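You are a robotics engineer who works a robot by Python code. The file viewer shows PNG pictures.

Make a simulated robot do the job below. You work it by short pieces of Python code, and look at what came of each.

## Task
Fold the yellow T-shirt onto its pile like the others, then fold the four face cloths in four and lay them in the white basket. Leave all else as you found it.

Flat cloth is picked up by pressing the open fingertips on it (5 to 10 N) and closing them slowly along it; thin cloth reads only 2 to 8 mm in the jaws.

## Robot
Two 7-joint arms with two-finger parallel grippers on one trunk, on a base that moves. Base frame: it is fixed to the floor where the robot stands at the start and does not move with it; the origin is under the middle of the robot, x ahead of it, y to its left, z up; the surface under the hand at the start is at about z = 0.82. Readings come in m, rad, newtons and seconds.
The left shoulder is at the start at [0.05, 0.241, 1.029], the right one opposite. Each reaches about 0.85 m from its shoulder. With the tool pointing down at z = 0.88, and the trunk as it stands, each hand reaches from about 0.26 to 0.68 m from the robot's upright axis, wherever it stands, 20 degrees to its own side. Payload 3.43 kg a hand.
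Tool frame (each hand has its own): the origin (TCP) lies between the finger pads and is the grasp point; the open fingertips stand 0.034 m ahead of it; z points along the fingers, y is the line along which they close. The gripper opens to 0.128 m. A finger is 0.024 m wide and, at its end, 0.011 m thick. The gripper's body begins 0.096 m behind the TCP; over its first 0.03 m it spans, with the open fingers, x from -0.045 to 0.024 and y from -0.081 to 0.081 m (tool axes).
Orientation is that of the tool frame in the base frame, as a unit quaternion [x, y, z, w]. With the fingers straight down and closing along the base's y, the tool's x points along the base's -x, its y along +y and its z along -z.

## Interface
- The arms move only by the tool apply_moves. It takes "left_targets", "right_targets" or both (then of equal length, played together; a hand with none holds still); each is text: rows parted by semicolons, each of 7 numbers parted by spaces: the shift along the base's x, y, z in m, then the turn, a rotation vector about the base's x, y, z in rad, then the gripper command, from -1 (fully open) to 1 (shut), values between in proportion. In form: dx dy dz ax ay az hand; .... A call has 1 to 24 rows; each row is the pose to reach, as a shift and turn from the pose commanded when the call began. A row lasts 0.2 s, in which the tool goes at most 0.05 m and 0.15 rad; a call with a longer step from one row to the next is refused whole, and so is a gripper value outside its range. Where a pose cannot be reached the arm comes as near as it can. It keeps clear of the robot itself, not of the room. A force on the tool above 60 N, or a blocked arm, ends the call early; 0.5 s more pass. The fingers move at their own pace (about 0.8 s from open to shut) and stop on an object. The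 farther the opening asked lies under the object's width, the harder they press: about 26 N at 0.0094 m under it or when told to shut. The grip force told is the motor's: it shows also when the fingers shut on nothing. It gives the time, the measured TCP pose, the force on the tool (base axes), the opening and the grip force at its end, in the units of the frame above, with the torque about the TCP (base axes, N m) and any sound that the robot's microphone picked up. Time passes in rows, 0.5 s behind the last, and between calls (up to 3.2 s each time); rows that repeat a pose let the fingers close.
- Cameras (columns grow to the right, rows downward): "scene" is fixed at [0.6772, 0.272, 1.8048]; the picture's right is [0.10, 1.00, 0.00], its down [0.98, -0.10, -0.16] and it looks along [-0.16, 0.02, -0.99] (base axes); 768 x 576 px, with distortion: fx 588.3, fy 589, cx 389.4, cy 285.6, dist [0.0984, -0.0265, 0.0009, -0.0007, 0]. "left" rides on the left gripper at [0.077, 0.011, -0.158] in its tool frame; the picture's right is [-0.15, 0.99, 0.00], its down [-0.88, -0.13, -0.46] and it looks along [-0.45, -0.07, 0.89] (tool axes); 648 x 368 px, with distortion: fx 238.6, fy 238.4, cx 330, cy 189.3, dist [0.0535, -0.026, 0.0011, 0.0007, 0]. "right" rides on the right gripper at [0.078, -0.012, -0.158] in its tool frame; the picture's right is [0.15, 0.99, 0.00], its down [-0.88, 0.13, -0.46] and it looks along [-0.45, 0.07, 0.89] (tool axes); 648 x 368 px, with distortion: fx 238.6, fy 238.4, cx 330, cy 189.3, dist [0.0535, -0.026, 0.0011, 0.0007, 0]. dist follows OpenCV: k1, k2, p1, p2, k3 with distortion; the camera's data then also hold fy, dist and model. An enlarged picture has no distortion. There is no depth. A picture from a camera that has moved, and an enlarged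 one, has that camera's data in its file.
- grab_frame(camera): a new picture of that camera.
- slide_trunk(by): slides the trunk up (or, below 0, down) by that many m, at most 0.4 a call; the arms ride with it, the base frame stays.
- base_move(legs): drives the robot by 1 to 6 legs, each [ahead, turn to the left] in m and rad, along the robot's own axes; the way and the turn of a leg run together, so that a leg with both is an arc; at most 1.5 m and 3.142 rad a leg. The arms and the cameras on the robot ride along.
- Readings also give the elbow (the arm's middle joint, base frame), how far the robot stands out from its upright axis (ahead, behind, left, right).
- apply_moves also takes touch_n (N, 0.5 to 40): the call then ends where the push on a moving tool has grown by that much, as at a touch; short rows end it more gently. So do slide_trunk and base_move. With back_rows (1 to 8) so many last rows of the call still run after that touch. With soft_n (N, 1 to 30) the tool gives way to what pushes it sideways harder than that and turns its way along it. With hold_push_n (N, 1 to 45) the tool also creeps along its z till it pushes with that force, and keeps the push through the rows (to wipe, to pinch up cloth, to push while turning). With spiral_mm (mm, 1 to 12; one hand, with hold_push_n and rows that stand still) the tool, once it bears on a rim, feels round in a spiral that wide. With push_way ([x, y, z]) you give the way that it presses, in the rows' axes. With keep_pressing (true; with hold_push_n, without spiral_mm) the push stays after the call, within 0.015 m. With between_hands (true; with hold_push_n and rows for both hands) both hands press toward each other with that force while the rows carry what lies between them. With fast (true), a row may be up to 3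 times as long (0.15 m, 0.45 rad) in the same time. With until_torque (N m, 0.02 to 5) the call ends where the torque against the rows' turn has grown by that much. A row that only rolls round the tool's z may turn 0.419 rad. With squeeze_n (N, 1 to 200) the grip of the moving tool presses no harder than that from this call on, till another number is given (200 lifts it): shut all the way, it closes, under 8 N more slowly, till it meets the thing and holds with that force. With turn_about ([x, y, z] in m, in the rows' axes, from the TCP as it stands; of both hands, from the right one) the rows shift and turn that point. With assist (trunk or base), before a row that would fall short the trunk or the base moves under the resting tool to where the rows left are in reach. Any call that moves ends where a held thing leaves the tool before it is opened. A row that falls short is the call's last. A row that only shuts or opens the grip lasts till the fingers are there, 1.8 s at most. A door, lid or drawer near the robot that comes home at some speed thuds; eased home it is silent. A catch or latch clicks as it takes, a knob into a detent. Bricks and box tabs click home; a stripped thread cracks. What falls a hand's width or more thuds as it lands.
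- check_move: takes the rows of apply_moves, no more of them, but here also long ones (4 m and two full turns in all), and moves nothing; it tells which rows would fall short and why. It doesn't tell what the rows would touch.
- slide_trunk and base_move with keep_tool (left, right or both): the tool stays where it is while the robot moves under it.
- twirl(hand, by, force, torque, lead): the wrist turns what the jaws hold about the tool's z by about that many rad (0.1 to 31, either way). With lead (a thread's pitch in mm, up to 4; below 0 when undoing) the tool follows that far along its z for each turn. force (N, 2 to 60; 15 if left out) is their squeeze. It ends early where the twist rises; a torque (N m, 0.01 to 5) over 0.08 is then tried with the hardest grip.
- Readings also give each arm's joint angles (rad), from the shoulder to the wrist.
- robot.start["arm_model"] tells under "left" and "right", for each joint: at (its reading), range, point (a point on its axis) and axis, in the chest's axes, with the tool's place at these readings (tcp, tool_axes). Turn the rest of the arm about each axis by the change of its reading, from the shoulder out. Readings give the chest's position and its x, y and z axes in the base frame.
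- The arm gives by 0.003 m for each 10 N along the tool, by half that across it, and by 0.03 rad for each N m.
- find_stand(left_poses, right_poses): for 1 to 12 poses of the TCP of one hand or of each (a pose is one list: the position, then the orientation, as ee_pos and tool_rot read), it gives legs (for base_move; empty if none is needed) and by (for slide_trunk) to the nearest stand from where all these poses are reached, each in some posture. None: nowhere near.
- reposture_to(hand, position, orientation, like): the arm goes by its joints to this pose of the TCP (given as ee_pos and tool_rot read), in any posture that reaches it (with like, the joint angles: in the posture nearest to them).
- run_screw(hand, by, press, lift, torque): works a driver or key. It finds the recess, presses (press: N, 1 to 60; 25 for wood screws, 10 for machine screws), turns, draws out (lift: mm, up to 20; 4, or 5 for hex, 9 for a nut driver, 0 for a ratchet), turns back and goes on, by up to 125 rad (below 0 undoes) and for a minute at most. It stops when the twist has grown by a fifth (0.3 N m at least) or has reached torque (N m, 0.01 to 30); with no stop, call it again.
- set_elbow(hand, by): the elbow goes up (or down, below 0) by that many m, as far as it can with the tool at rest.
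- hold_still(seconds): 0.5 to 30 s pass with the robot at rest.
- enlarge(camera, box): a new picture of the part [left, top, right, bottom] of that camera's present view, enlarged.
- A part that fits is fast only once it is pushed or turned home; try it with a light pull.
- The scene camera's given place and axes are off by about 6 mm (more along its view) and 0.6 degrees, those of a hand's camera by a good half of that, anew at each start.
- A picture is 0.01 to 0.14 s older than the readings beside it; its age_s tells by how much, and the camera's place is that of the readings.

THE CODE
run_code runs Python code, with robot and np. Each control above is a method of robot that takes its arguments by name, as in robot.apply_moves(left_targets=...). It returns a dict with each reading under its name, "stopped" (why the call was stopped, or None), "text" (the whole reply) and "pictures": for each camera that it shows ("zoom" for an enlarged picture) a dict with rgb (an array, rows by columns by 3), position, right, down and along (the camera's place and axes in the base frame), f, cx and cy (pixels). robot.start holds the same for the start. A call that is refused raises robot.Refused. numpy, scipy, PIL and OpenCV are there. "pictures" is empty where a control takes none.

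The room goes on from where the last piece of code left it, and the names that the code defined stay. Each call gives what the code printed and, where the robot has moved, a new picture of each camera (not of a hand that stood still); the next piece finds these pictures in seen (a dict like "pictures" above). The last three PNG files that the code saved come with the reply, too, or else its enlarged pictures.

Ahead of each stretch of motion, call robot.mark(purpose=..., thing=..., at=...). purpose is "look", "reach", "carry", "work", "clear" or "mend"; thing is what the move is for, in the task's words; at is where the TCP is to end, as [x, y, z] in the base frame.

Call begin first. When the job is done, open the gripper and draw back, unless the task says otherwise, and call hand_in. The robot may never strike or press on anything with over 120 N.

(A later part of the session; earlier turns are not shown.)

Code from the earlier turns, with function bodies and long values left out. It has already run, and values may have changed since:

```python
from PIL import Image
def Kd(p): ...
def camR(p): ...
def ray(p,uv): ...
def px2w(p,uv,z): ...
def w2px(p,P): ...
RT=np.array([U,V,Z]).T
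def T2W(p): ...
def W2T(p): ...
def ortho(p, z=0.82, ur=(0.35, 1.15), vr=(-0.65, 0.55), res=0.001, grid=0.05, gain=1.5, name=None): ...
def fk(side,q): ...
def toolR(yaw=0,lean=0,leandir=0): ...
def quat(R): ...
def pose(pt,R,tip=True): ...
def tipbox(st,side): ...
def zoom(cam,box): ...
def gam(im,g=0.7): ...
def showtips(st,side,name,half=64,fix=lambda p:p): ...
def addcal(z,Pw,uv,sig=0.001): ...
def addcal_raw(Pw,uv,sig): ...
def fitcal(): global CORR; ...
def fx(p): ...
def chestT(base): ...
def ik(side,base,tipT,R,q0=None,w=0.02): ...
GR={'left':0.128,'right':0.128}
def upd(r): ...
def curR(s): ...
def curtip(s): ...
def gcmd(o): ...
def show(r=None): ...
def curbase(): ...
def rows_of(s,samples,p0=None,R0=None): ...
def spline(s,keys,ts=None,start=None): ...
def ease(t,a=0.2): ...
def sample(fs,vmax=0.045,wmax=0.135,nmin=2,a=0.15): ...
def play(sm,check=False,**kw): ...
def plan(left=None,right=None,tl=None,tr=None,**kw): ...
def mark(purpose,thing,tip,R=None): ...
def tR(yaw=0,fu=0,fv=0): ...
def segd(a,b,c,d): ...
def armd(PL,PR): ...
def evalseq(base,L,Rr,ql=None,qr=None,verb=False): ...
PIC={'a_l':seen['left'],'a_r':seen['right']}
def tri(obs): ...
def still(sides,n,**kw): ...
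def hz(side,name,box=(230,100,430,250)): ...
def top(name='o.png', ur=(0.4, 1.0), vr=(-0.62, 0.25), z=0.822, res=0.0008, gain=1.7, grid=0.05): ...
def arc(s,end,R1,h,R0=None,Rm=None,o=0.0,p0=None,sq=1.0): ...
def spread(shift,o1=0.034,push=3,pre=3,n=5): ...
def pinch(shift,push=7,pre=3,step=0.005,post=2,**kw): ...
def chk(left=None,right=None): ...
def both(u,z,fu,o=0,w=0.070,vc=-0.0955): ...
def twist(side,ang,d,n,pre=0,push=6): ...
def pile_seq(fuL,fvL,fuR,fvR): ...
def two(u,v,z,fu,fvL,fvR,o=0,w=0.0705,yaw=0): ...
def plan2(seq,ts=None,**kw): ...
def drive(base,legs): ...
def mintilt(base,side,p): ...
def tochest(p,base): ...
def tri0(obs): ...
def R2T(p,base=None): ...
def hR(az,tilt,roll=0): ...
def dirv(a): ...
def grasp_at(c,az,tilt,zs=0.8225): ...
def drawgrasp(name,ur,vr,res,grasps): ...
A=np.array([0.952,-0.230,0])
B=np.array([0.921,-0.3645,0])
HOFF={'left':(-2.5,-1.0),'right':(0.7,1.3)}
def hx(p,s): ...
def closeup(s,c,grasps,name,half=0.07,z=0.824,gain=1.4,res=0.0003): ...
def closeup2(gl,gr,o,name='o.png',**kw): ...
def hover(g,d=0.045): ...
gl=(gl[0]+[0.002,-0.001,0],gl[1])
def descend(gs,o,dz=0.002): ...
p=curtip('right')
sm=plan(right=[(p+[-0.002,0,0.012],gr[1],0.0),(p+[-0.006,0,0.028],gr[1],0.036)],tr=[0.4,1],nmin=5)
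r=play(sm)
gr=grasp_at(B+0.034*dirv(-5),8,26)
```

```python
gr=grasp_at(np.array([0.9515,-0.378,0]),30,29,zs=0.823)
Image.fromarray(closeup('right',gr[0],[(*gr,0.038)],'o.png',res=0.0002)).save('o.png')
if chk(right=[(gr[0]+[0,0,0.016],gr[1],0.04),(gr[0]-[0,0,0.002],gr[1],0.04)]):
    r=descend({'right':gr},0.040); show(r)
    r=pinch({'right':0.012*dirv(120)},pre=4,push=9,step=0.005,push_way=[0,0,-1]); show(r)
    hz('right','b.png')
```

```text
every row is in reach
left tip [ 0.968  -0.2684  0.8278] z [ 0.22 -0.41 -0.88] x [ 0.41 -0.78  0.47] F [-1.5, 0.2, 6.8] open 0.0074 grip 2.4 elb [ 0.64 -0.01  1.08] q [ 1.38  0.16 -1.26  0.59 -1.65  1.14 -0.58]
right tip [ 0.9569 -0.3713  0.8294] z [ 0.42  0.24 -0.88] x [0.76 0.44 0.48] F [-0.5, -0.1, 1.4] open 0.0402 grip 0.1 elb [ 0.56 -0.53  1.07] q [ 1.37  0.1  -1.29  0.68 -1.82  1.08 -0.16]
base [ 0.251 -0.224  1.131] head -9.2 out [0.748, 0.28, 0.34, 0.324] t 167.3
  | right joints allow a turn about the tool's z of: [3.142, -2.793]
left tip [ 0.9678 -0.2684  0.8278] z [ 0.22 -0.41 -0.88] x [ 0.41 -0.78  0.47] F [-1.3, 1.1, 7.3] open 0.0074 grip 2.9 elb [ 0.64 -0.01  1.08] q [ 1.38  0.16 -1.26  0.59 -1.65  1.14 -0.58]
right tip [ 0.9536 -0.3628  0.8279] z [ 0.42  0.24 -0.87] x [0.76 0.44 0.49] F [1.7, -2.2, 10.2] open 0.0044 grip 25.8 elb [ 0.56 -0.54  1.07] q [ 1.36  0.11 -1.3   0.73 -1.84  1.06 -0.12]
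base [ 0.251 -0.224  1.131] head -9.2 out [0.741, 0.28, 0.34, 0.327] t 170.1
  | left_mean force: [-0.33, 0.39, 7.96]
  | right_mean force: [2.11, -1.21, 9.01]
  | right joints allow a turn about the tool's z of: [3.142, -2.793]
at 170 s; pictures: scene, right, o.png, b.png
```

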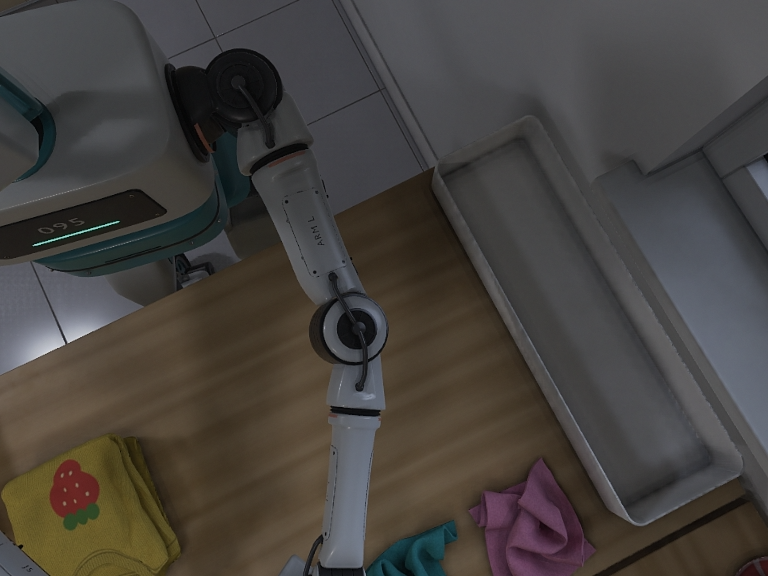

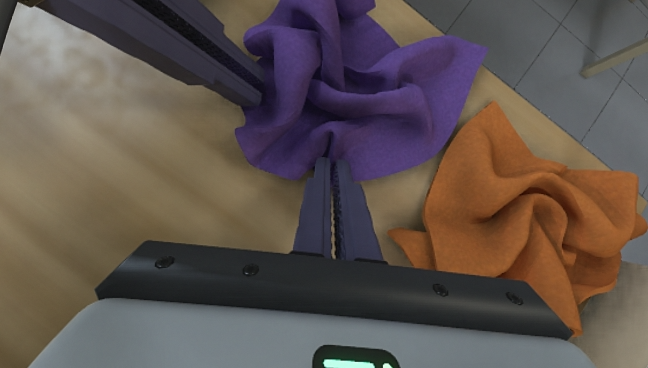

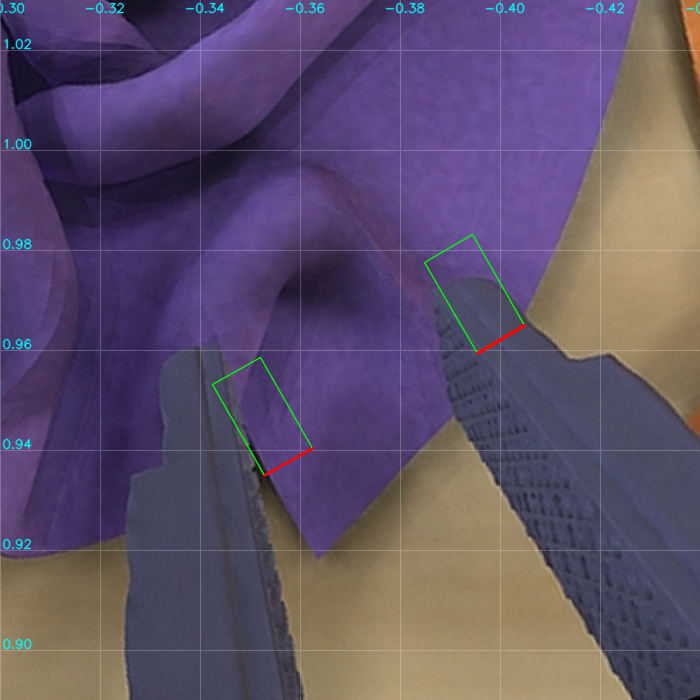

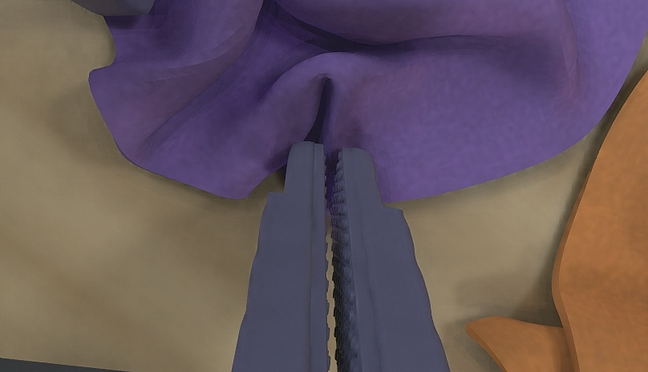

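```python
def pair(u,v,z,w,azL,azR,tL,tR_,o=0,dzL=0,duL=0):
    return (np.array([u+duL,v+w/2,z+dzL]),hR(azL,tL),o),(np.array([u,v-w/2,z]),hR(azR,tR_),o)
seq=[pair(0.945,-0.312,0.875,0.11,-60,36,28,29,duL=0.01),pair(0.89,-0.28,0.98,0.15,-52,55,24,24),pair(0.76,-0.20,1.11,0.185,-45,75,12,14)]
sm=plan2(seq,vmax=0.03)
if play(sm,check=True):
    mark('carry','purple face cloth',seq[-1][0][0])
    r=play(sm,squeeze_n=20); show(r)
```

```text
check 16 rows: every row is in reach
STOPPED: stopped in row 5 (left hand): the held thing left the tool; the commanded pose is now the measured one
left tip [ 0.956  -0.2591  0.8688] z [ 0.23 -0.4  -0.88] x [ 0.45 -0.76  0.47] F [-0.9, 0.0, 1.0] open 0.0 grip 20.4 elb [0.64 0.02 1.09] q [ 1.42  0.27 -1.27  0.82 -1.67  1.2  -0.4 ]
right tip [ 0.9449 -0.3669  0.8631] z [ 0.39  0.28 -0.88] x [0.72 0.51 0.48] F [-0.8, 0.2, 0.6] open 0.0041 grip 26.1 elb [ 0.56 -0.55  1.09] q [ 1.41  0.16 -1.27  0.78 -1.77  1.15 -0.21]
base [ 0.252 -0.224  1.129] head -9.2 out [0.726, 0.28, 0.377, 0.341] t 171.3
  | left joints allow a turn about the tool's z of: [2.618, -3.316]
  | right joints allow a turn about the tool's z of: [3.316, -2.793]
  | stopped in row 5 (left hand): the held thing left the tool; the commanded pose is now the measured one
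at 171 s; pictures: scene, right, left
```

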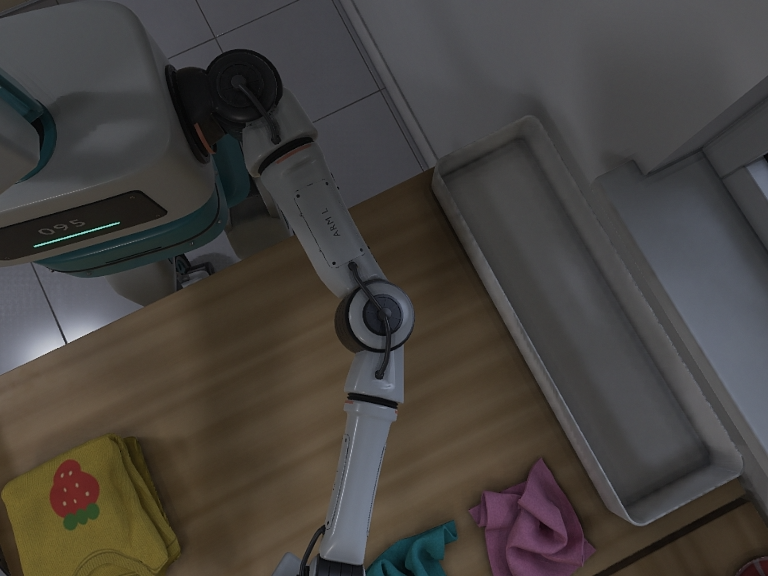

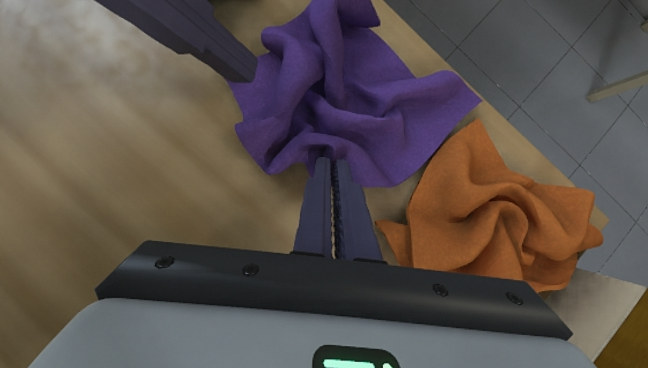

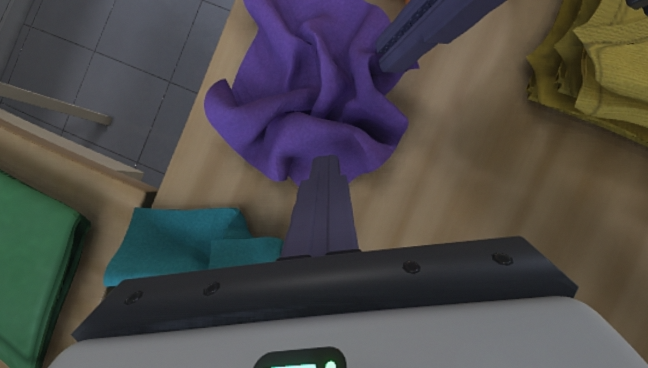

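```python
GR['left']=0.0; GR['right']=0.0
mark('mend','purple face cloth',*gl)
p=curtip('left')
sm=plan(left=[(p+[0.002,-0.003,-0.008],gl[1],0.04)],nmin=4)
r=play(sm); show(r)
gl=grasp_at(A+0.036*dirv(-68),-62,28,zs=0.823)
closeup('left',gl[0],[(*gl,0.04)],'o.png',res=0.0002); hz('left','a.png')
```

```text
left tip [ 0.9573 -0.2612  0.8584] z [ 0.22 -0.42 -0.88] x [ 0.41 -0.78  0.47] F [0.3, -1.0, 1.0] open 0.0401 grip 0.1 elb [0.65 0.02 1.08] q [ 1.4   0.26 -1.27  0.78 -1.65  1.19 -0.47]
right tip [ 0.9451 -0.3671  0.8626] z [ 0.39  0.28 -0.88] x [0.72 0.51 0.48] F [-1.1, -0.1, 0.0] open 0.0041 grip 25.9 elb [ 0.56 -0.55  1.09] q [ 1.4   0.16 -1.28  0.78 -1.78  1.15 -0.21]
base [ 0.252 -0.224  1.129] head -9.2 out [0.734, 0.28, 0.371, 0.341] t 172.5
  | left joints allow a turn about the tool's z of: [2.443, -3.491]
at 173 s; pictures: scene, left, o.png, a.png
```

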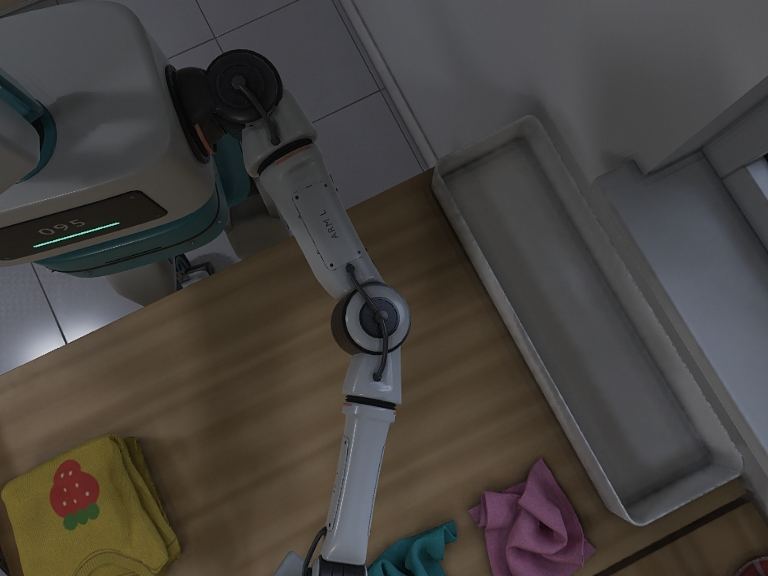

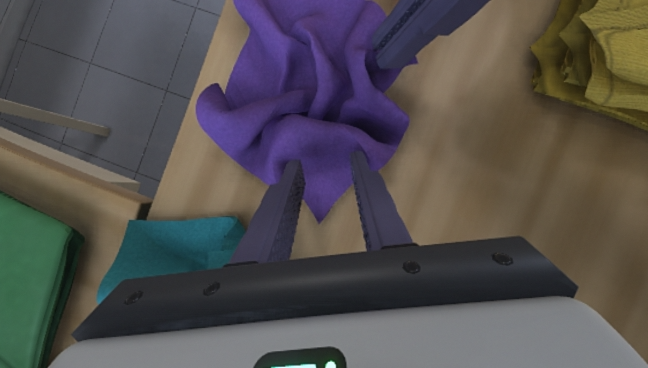

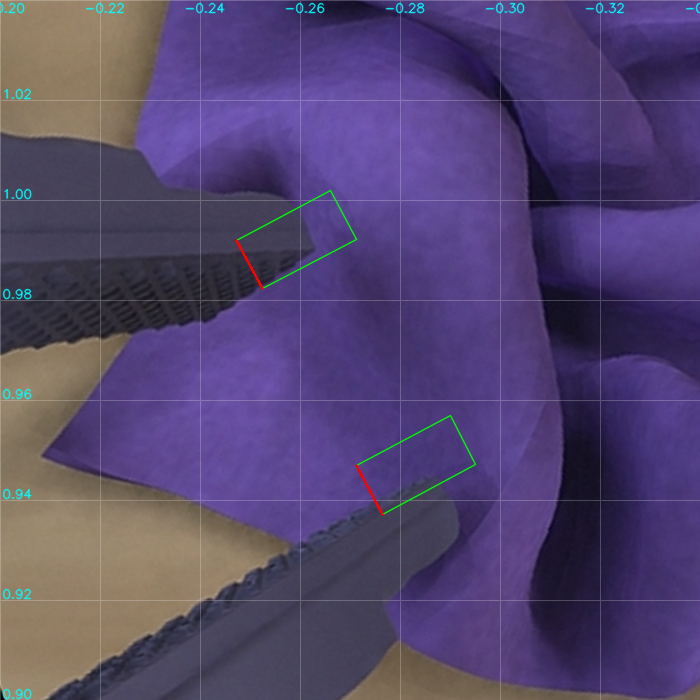

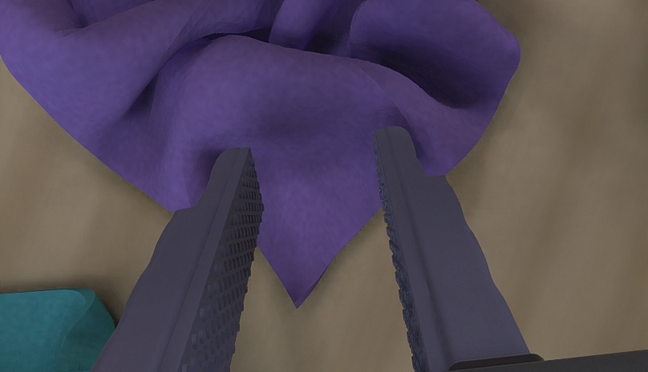

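```python
A=np.array([0.949,-0.2085,0])
gl=grasp_at(A+0.033*dirv(-72),-66,27,zs=0.823)
if chk(left=[(gl[0]+[0,0,0.016],gl[1],0.04),(gl[0]-[0,0,0.002],gl[1],0.04)]):
    r=descend({'left':gl},0.040); show(r); hz('left','a.png')
    r=pinch({'left':0.004*dirv(24)},pre=4,push=9,step=0.005,push_way=[0,0,-1],squeeze_n=200); show(r)
    hz('left','b.png')
```

```text
every row is in reach
left tip [ 0.9629 -0.2477  0.8304] z [ 0.18 -0.42 -0.89] x [ 0.36 -0.81  0.45] F [0.2, -0.2, 0.4] open 0.0401 grip 0.1 elb [ 0.65 -0.    1.08] q [ 1.38  0.21 -1.25  0.62 -1.62  1.19 -0.67]
right tip [ 0.9451 -0.3668  0.8627] z [ 0.39  0.28 -0.88] x [0.72 0.51 0.48] F [0.2, 0.3, -0.8] open 0.0041 grip 25.8 elb [ 0.56 -0.55  1.09] q [ 1.4   0.16 -1.28  0.78 -1.78  1.15 -0.21]
base [ 0.252 -0.224  1.129] head -9.2 out [0.739, 0.28, 0.355, 0.341] t 173.8
  | left joints allow a turn about the tool's z of: [2.269, -3.665]
left tip [ 0.9669 -0.2474  0.8277] z [ 0.18 -0.42 -0.89] x [ 0.36 -0.81  0.46] F [-2.3, -1.1, 9.0] open 0.0047 grip 25.9 elb [ 0.64 -0.01  1.08] q [ 1.38  0.19 -1.25  0.56 -1.6   1.19 -0.71]
right tip [ 0.9444 -0.3669  0.8633] z [ 0.39  0.28 -0.88] x [0.71 0.51 0.48] F [-0.1, 0.5, -0.7] open 0.0041 grip 26.0 elb [ 0.56 -0.55  1.09] q [ 1.4   0.16 -1.28  0.78 -1.78  1.15 -0.21]
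base [ 0.25  -0.224  1.129] head -9.2 out [0.743, 0.28, 0.347, 0.341] t 177.7
  | left_mean force: [-2.13, -0.37, 8.71]
  | right_mean force: [-0.38, 0.11, -0.48]
  | left joints allow a turn about the tool's z of: [2.269, -3.665]
at 178 s; pictures: scene, left, a.png, b.png
```

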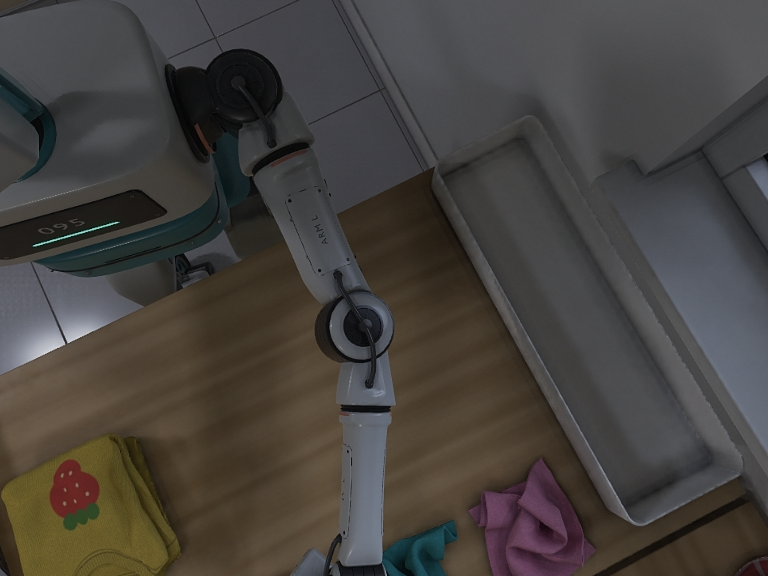

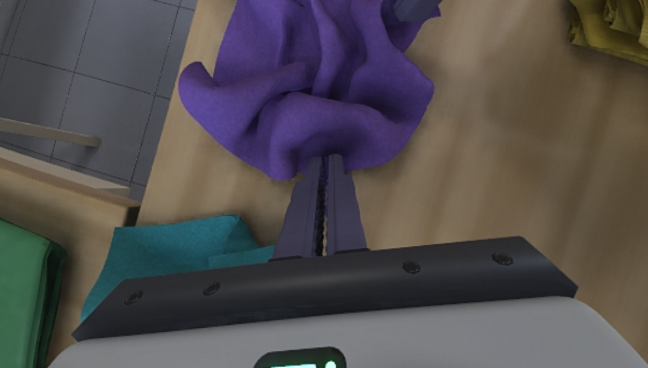

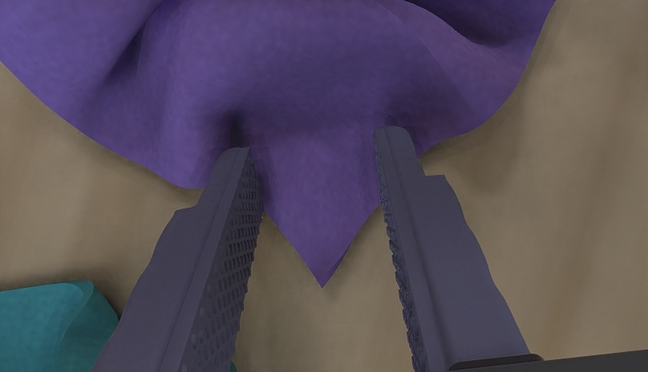

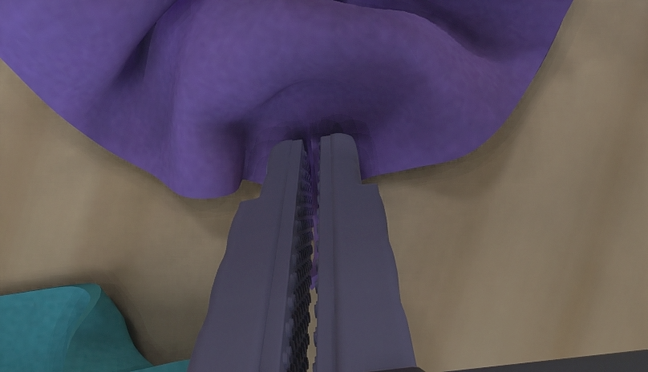

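```python
seq=[pair(0.94,-0.305,0.88,0.125,-62,40,27,28,duL=0.012),pair(0.885,-0.275,0.98,0.15,-55,55,23,23),pair(0.76,-0.20,1.11,0.18,-48,75,12,14)]
sm=plan2(seq,vmax=0.03)
if play(sm,check=True):
    mark('carry','purple face cloth',seq[-1][0][0])
    r=play(sm); show(r)
```

```text
check 16 rows: every row is in reach
left tip [ 0.759  -0.109   1.1032] z [ 0.14 -0.15 -0.98] x [ 0.66 -0.73  0.2 ] F [1.0, 0.1, -0.5] open 0.0046 grip 25.8 elb [0.59 0.16 1.23] q [ 1.99  0.74 -1.38  1.59 -1.28  1.83  0.26]
right tip [ 0.7617 -0.2887  1.1094] z [ 0.07  0.23 -0.97] x [0.26 0.94 0.24] F [-0.5, -0.2, -0.2] open 0.0039 grip 26.0 elb [ 0.55 -0.53  1.23] q [ 1.89  0.11 -1.24  1.03 -1.36  1.83 -0.44]
base [ 0.251 -0.223  1.13 ] head -9.2 out [0.576, 0.28, 0.504, 0.329] t 182.0
  | left joints allow a turn about the tool's z of: [3.316, -2.793]
  | right joints allow a turn about the tool's z of: [3.491, -2.443]
at 182 s; pictures: scene, right, left
```

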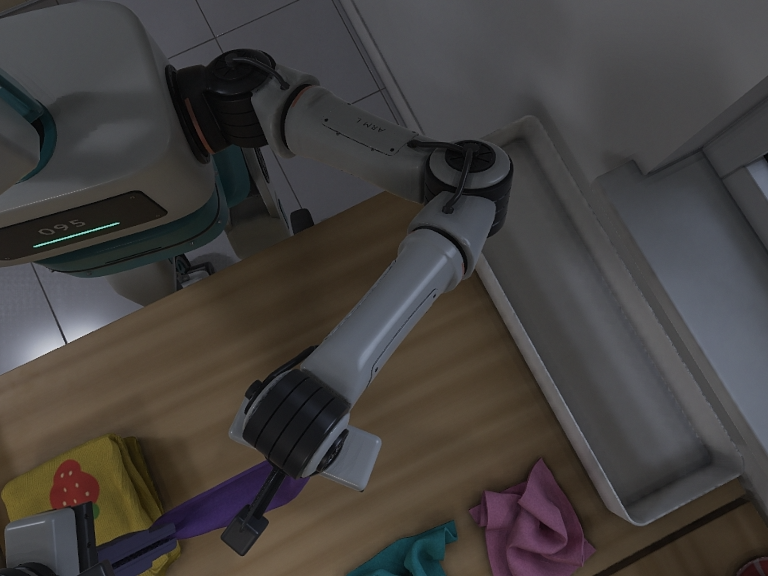

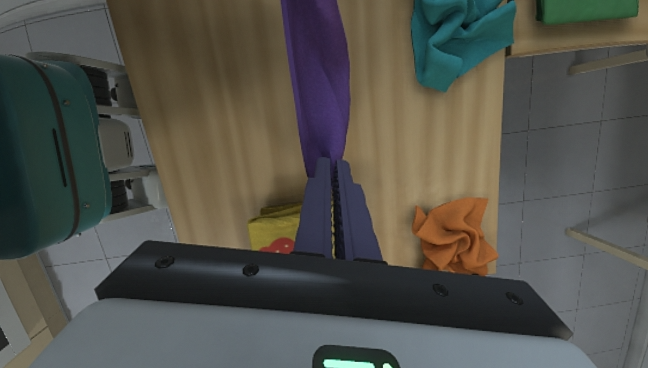

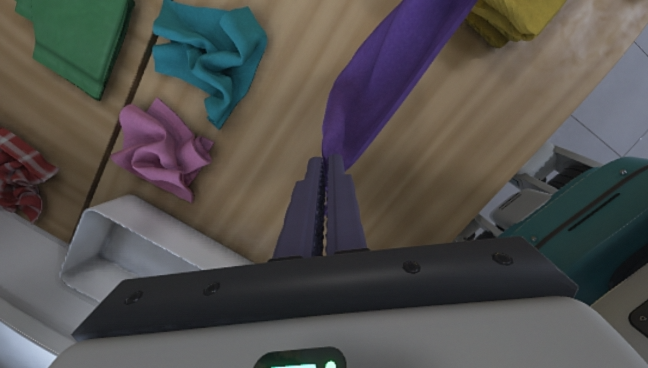

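```python
PIC['k_l']=seen['left']; PIC['k_r']=seen['right']
zs=fx(zoom('scene',(130,430,330,576))); Image.fromarray(gam(zs['rgb'],0.55)).save('o.png')
zl=zoom('left',(280,0,520,200)); Image.fromarray(gam(zl['rgb'],0.6)).save('a.png')
zr=zoom('right',(200,0,440,200)); Image.fromarray(gam(zr['rgb'],0.6)).save('b.png')
```

```text
at 185 s; pictures: o.png, a.png, b.png
```

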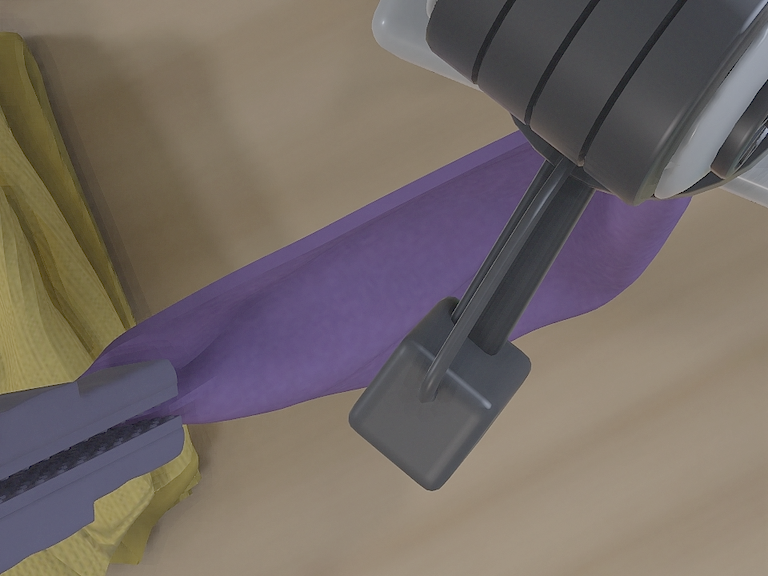

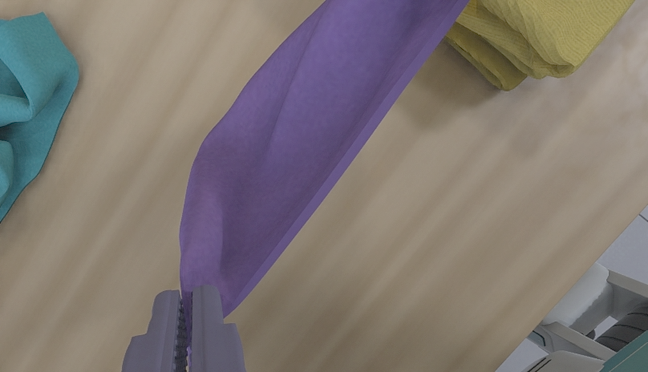

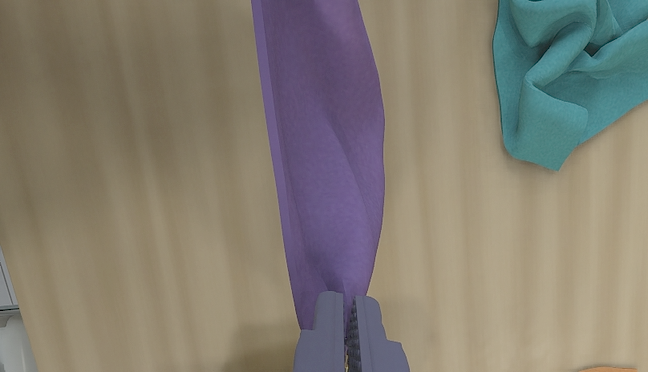

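```python
W_=0.183; vc=-0.195
seq=[pair(0.63,vc,1.085,W_,-48,75,12,14),pair(0.60,vc,1.04,W_,-48,75,12,14),pair(0.645,vc,0.995,W_,-48,75,13,15),pair(0.725,vc,0.925,W_,-48,75,15,16)]
sm=plan2(seq,vmax=0.028)
if play(sm,check=True):
    mark('work','purple face cloth',seq[-1][0][0])
    r=play(sm); show(r)
    top('o.png',ur=(0.52,0.86),vr=(-0.38,0.0),res=0.0005,gain=2)
    ims=[]
    for s in ('left','right'):
        ortho(hx(seen[s] if False else r['pictures'][s],s),z=0.824,ur=(0.52,0.86),vr=(-0.38,0.0),res=0.0006,gain=1.4,name='o2.png'); ims.append(np.array(Image.open('o2.png')))
    Image.fromarray(np.hstack(ims)).save('o2.png')
```

```text
check 18 rows: every row is in reach
left tip [ 0.7236 -0.1008  0.9243] z [ 0.17 -0.19 -0.97] x [ 0.65 -0.72  0.26] F [-0.1, -0.4, -0.8] open 0.0046 grip 25.9 elb [0.56 0.22 1.15] q [ 1.69  1.01 -1.52  2.07 -1.55  1.43  0.4 ]
right tip [ 0.724  -0.2883  0.9252] z [ 0.07  0.26 -0.96] x [0.25 0.93 0.27] F [0.2, -0.2, 0.3] open 0.0039 grip 26.1 elb [ 0.54 -0.61  1.14] q [ 1.58  0.35 -1.41  1.57 -1.49  1.47 -0.26]
base [ 0.251 -0.223  1.13 ] head -9.2 out [0.539, 0.28, 0.554, 0.392] t 189.0
  | left joints allow a turn about the tool's z of: [3.316, -2.618]
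  | right joints allow a turn about the tool's z of: [3.316, -2.618]
Traceback (most recent call last):
  File "code67", line 11, in <module>
    ortho(hx(seen[s] if False else r['pictures'][s],s),z=0.824,ur=(0.52,0.86),vr=(-0.38,0.0),res=0.0006,gain=1.4,name='o2.png'); ims.append(np.array(Image.open('o2.png')))
                                   ~~~~~~~~~~~~~^^^
KeyError: 'left'
at 189 s; pictures: scene, right, left, o.png
```

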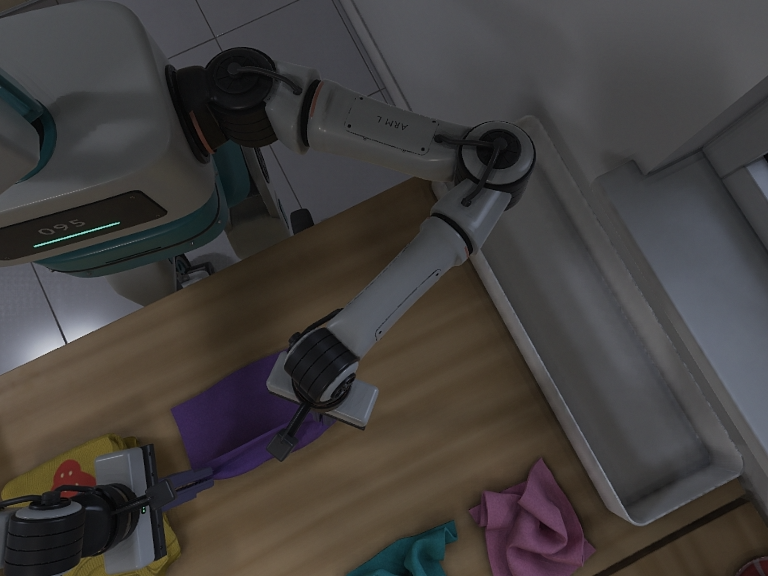

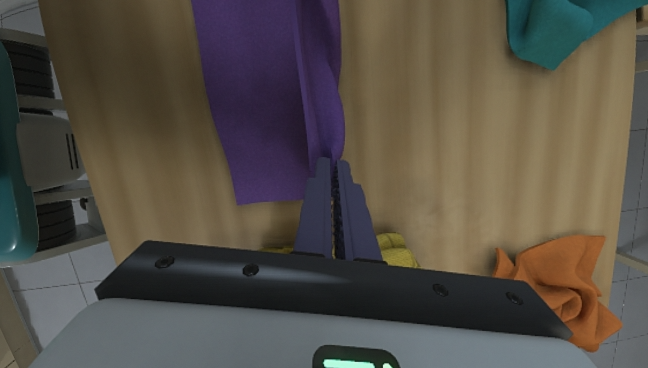

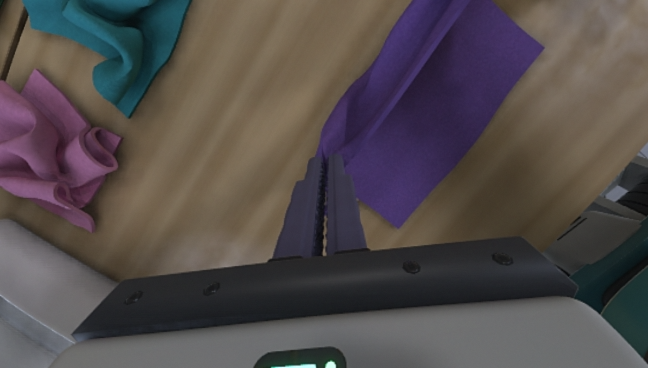

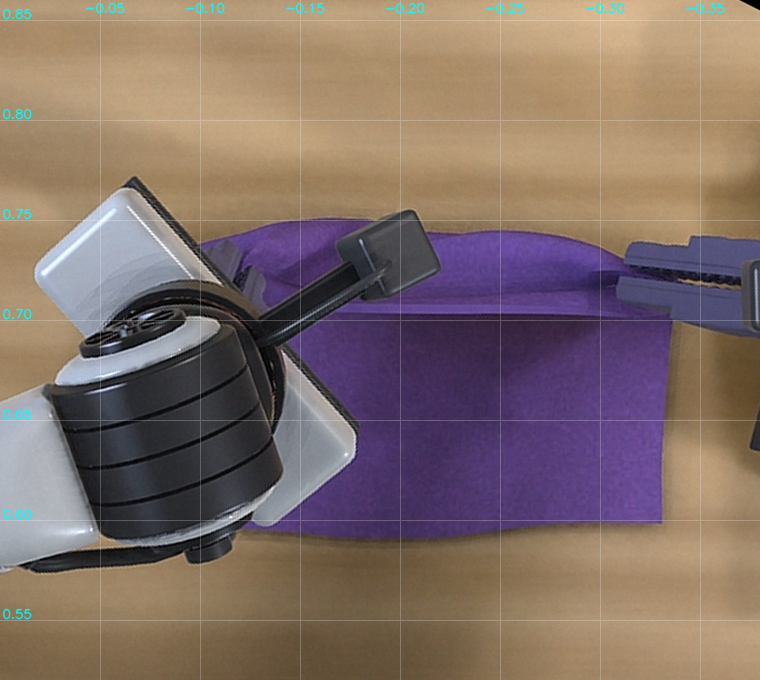

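```python
def handviews(name,ur,vr,z=0.824,res=0.0006,gain=1.5,sides=('left','right'),grid=0.05):
    ims=[]
    for s in sides:
        p=hx(robot.grab_frame(camera=s)['pictures'][s],s)
        ortho(p,z=z,ur=ur,vr=vr,res=res,gain=gain,name=name,grid=grid); ims.append(np.array(Image.open(name)))
    Image.fromarray(np.hstack(ims)).save(name)
handviews('o2.png',(0.52,0.8),(-0.38,-0.02))
Lp,Rp=hx(seen['left'],'left'),hx(seen['right'],'right')
print(W2T(px2w(Lp,[(399,228),(544,47)],0.824)).round(4),W2T(px2w(Rp,[(238,205)],0.824)).round(4))
print(tri([(Lp,(544,47)),(Rp,(238,205)),(fx(seen['scene']),(171,408))]))
```

```text
[[ 0.5951 -0.0758  0.824 ]
 [ 0.5977 -0.3331  0.824 ]] [[ 0.5997 -0.3309  0.824 ]]
[ 0.599779   -0.3291544   0.82746747]
at 189 s; pictures: o2.png
```

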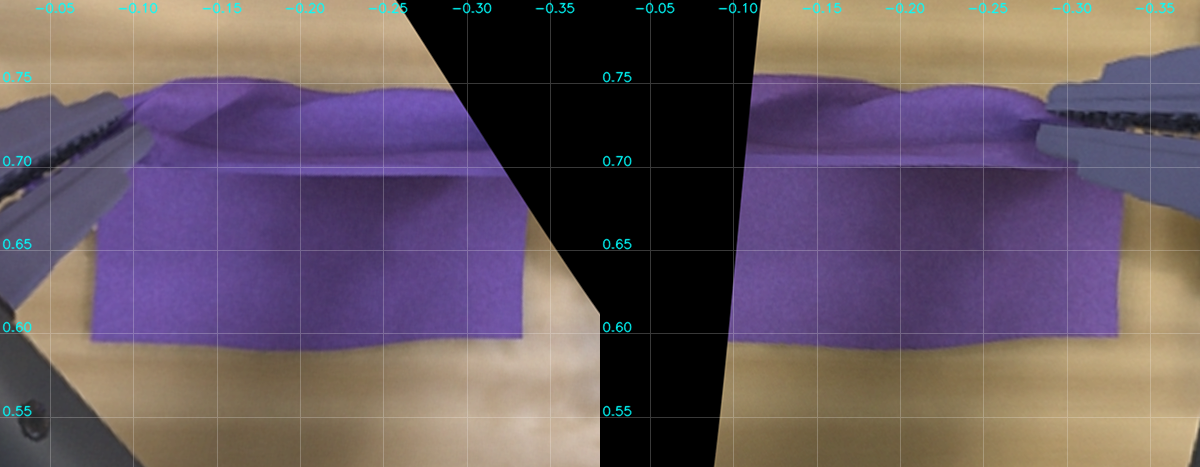

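```python
seq=[pair(0.685,vc,0.908,W_,-48,75,17,18),pair(0.64,vc,0.87,W_,-48,75,20,20),pair(0.623,vc,0.838,W_,-48,75,22,22,duL=0.0)]
sm=plan2(seq,vmax=0.018)
if play(sm,check=True):
    mark('work','purple face cloth',seq[-1][0][0])
    r=play(sm); show(r)
    top('o.png',ur=(0.52,0.8),vr=(-0.38,-0.02),res=0.0005,gain=2)
    handviews('o2.png',(0.52,0.8),(-0.38,-0.02),z=0.828)
```

```text
check 10 rows: every row is in reach
left tip [ 0.6265 -0.107   0.8386] z [ 0.24 -0.28 -0.93] x [ 0.62 -0.69  0.37] F [-0.6, 0.2, -0.5] open 0.0046 grip 26.9 elb [0.51 0.26 1.11] q [ 1.45  1.21 -1.64  2.51 -1.97  1.19  0.68]
right tip [ 0.6235 -0.2865  0.8383] z [ 0.1   0.36 -0.93] x [0.24 0.9  0.38] F [-0.1, 0.7, -0.5] open 0.0039 grip 25.5 elb [ 0.5  -0.67  1.08] q [ 1.39  0.59 -1.51  2.06 -1.72  1.22 -0.02]
base [ 0.251 -0.223  1.13 ] head -9.2 out [0.439, 0.28, 0.58, 0.456] t 191.6
  | left joints allow a turn about the tool's z of: [0.0, 0.0]
  | right joints allow a turn about the tool's z of: [3.316, -2.967]
at 192 s; pictures: scene, right, left, o.png, o2.png
```

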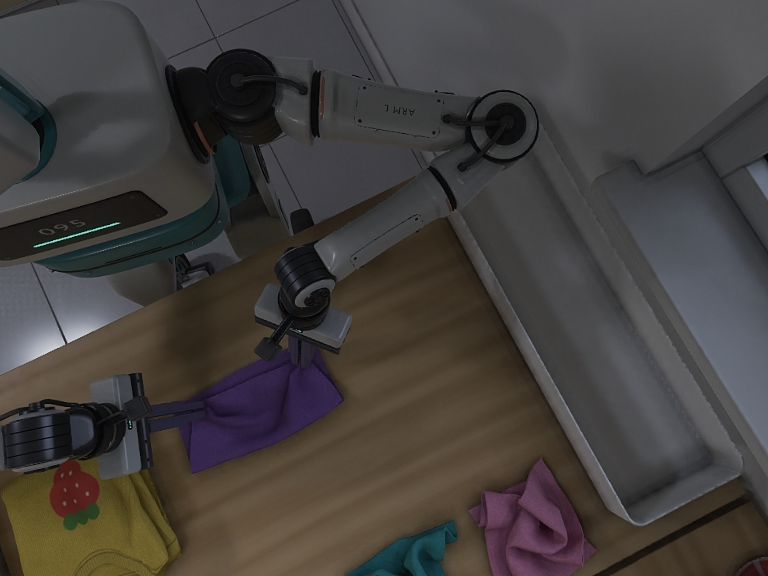

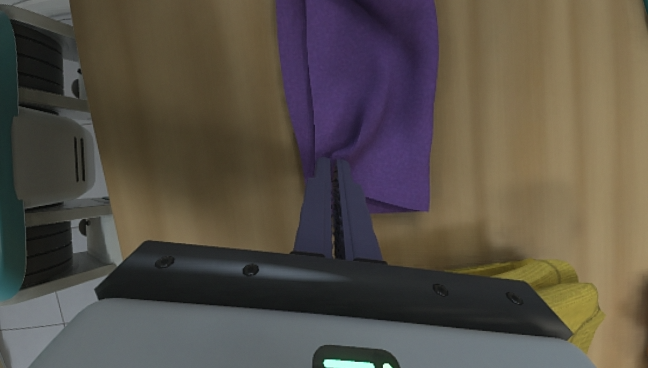

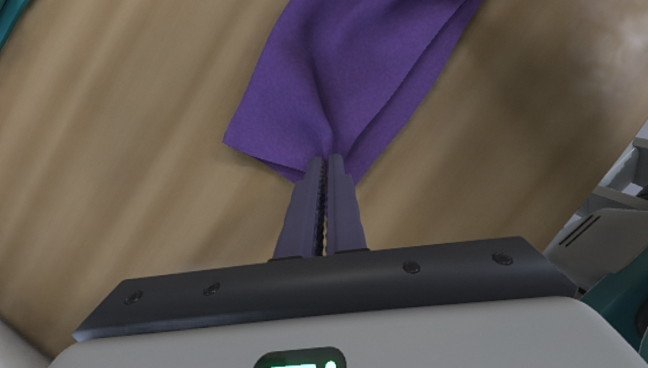

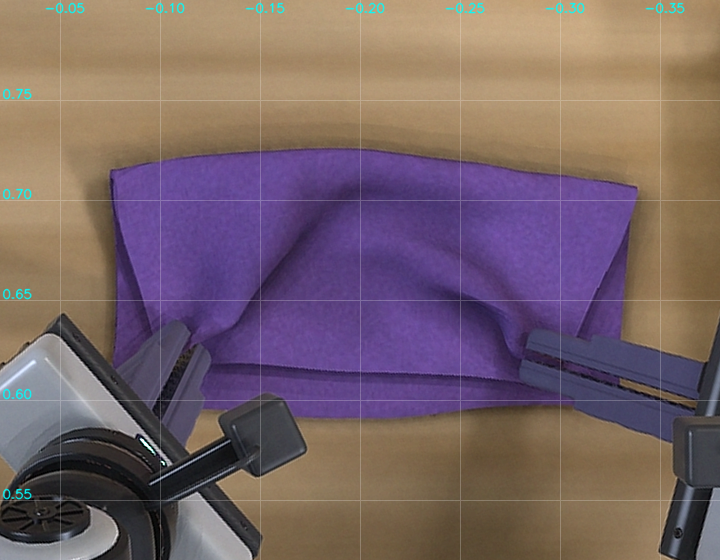

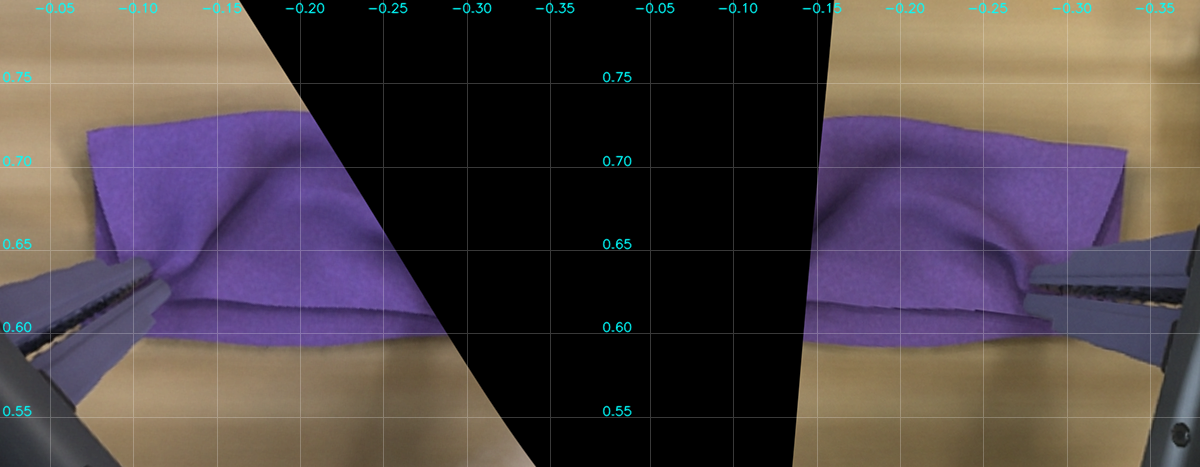

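```python
l=curtip('left'); rr=curtip('right')
sm=plan(left=[(l+[0.001,0,0],hR(-48,20),0.042),(l+[0.002,0,0.004],hR(-48,19),0.042),(l+[0.012,0.0,0.05],hR(-42,14),0.046)],
        right=[(rr+[0.001,0,0],hR(75,21),0.042),(rr+[0.001,0,0.004],hR(75,21),0.042),(rr+[0.02,-0.03,0.07],hR(70,18),0.042)],tl=[0.4,0.6,1],tr=[0.4,0.6,1],nmin=10,a=0.05)
if play(sm,check=True):
    mark('clear','purple face cloth',l+[0.012,0,0.05])
    r=play(sm); show(r)
    top('o.png',ur=(0.52,0.8),vr=(-0.38,-0.02),res=0.0005,gain=2)
    handviews('o2.png',(0.52,0.8),(-0.38,-0.02),z=0.828)
```

```text
check 10 rows: every row is in reach
left tip [ 0.6379 -0.1062  0.8905] z [ 0.19 -0.16 -0.97] x [ 0.72 -0.65  0.25] F [-0.7, 0.9, 0.7] open 0.0453 grip 0.0 elb [0.55 0.23 1.14] q [ 1.64  1.06 -1.55  2.41 -1.67  1.42  0.79]
right tip [ 0.6447 -0.3195  0.9073] z [ 0.11  0.3  -0.95] x [0.32 0.89 0.31] F [-0.6, -0.6, 0.7] open 0.0419 grip 0.0 elb [ 0.5  -0.67  1.13] q [ 1.53  0.61 -1.41  2.01 -1.54  1.39  0.01]
base [ 0.251 -0.223  1.13 ] head -9.2 out [0.463, 0.28, 0.56, 0.465] t 194.1
  | left joints allow a turn about the tool's z of: [3.665, -2.094]
  | right joints allow a turn about the tool's z of: [2.967, -2.967]
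at 194 s; pictures: scene, right, left, o.png, o2.png
```

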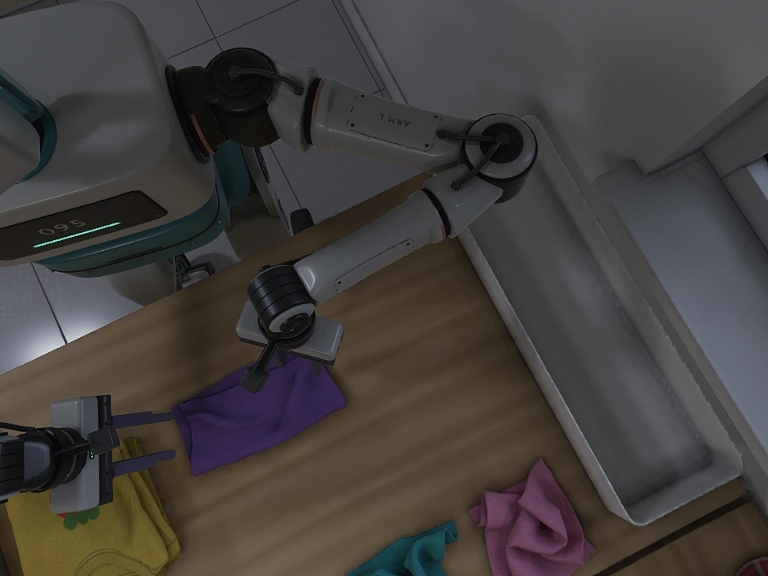

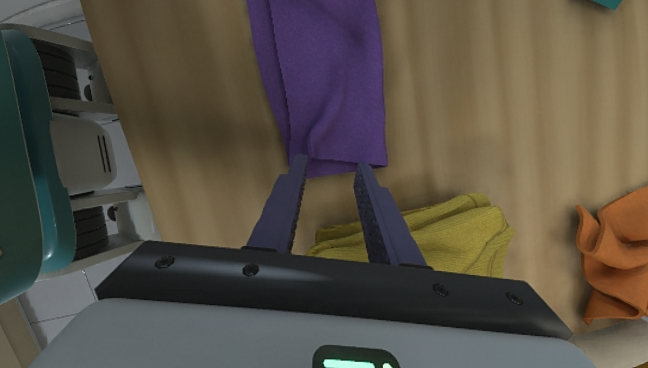

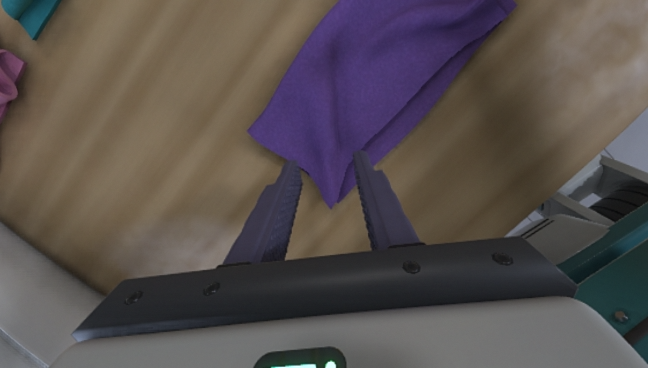

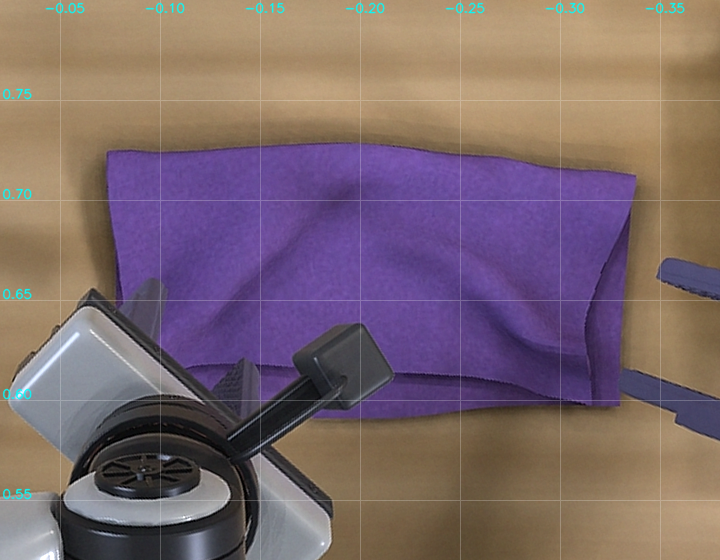

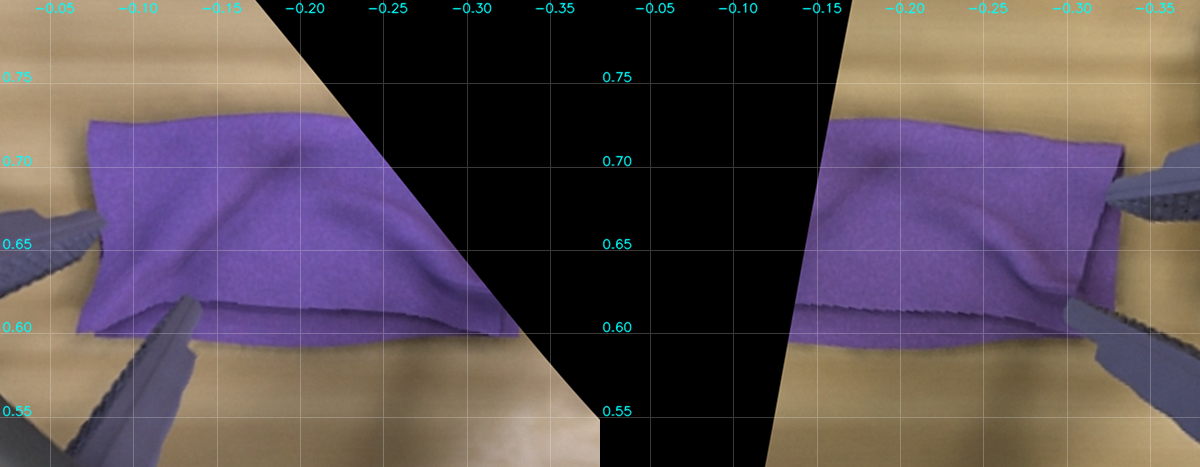

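```python
gc=(np.array([0.665,-0.201,0.826]),hR(-1,0))
sm=plan(left=[(gc[0]+[0,0.02,0.06],hR(-10,3),0.052),(gc[0]+[0,0,0.03],gc[1],0.052),(gc[0]+[0,0,0.004],gc[1],0.052)],
        right=[((0.69,-0.42,0.97),hR(45,16),0.042),((0.72,-0.45,0.98),hR(30,18),0.04)],tl=[0.5,0.75,1],vmax=0.03)
if play(sm,check=True):
    mark('reach','purple face cloth',*gc)
    r=play(sm); show(r)
    mark('work','purple face cloth',*gc)
    r=pinch({'left':[0.003,0,0]},pre=4,push=9,step=0.005); show(r)
    hz('left','a.png',(200,60,460,260)); top('o.png',ur=(0.52,0.8),vr=(-0.38,-0.02),res=0.0005,gain=2)
```

```text
check 11 rows: every row is in reach
left tip [ 0.6625 -0.2006  0.8296] z [-0.  0. -1.] x [ 1.   -0.02 -0.  ] F [0.5, 0.6, 0.8] open 0.0518 grip 0.0 elb [0.64 0.09 1.12] q [ 1.55  0.52 -1.65  1.91 -1.61  1.5   1.53]
right tip [ 0.7185 -0.4471  0.9802] z [ 0.27  0.15 -0.95] x [0.83 0.48 0.31] F [1.0, 0.2, -0.6] open 0.0398 grip 0.0 elb [ 0.46 -0.71  1.16] q [ 1.7   0.78 -1.38  1.85 -1.53  1.53  0.4 ]
base [ 0.251 -0.225  1.13 ] head -9.2 out [0.525, 0.28, 0.437, 0.51] t 196.7
  | left joints allow a turn about the tool's z of: [4.538, -1.396]
  | right joints allow a turn about the tool's z of: [2.618, -3.316]
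left tip [ 0.6665 -0.2002  0.8278] z [-0.  0. -1.] x [ 1.   -0.02 -0.  ] F [-1.9, 1.2, 9.5] open 0.0108 grip 26.3 elb [0.63 0.1  1.12] q [ 1.54  0.52 -1.65  1.89 -1.62  1.49  1.52]
right tip [ 0.718  -0.4474  0.9799] z [ 0.27  0.15 -0.95] x [0.83 0.48 0.31] F [0.0, 0.4, 0.4] open 0.0398 grip 0.0 elb [ 0.46 -0.71  1.16] q [ 1.69  0.78 -1.38  1.85 -1.53  1.53  0.4 ]
base [ 0.251 -0.225  1.13 ] head -9.2 out [0.524, 0.28, 0.437, 0.51] t 202.3
  | left_mean force: [-1.55, 1.21, 8.73]
  | right_mean force: [-0.03, -0.15, 0.11]
  | left joints allow a turn about the tool's z of: [4.363, -1.396]
at 202 s; pictures: scene, right, left, a.png, o.png
```

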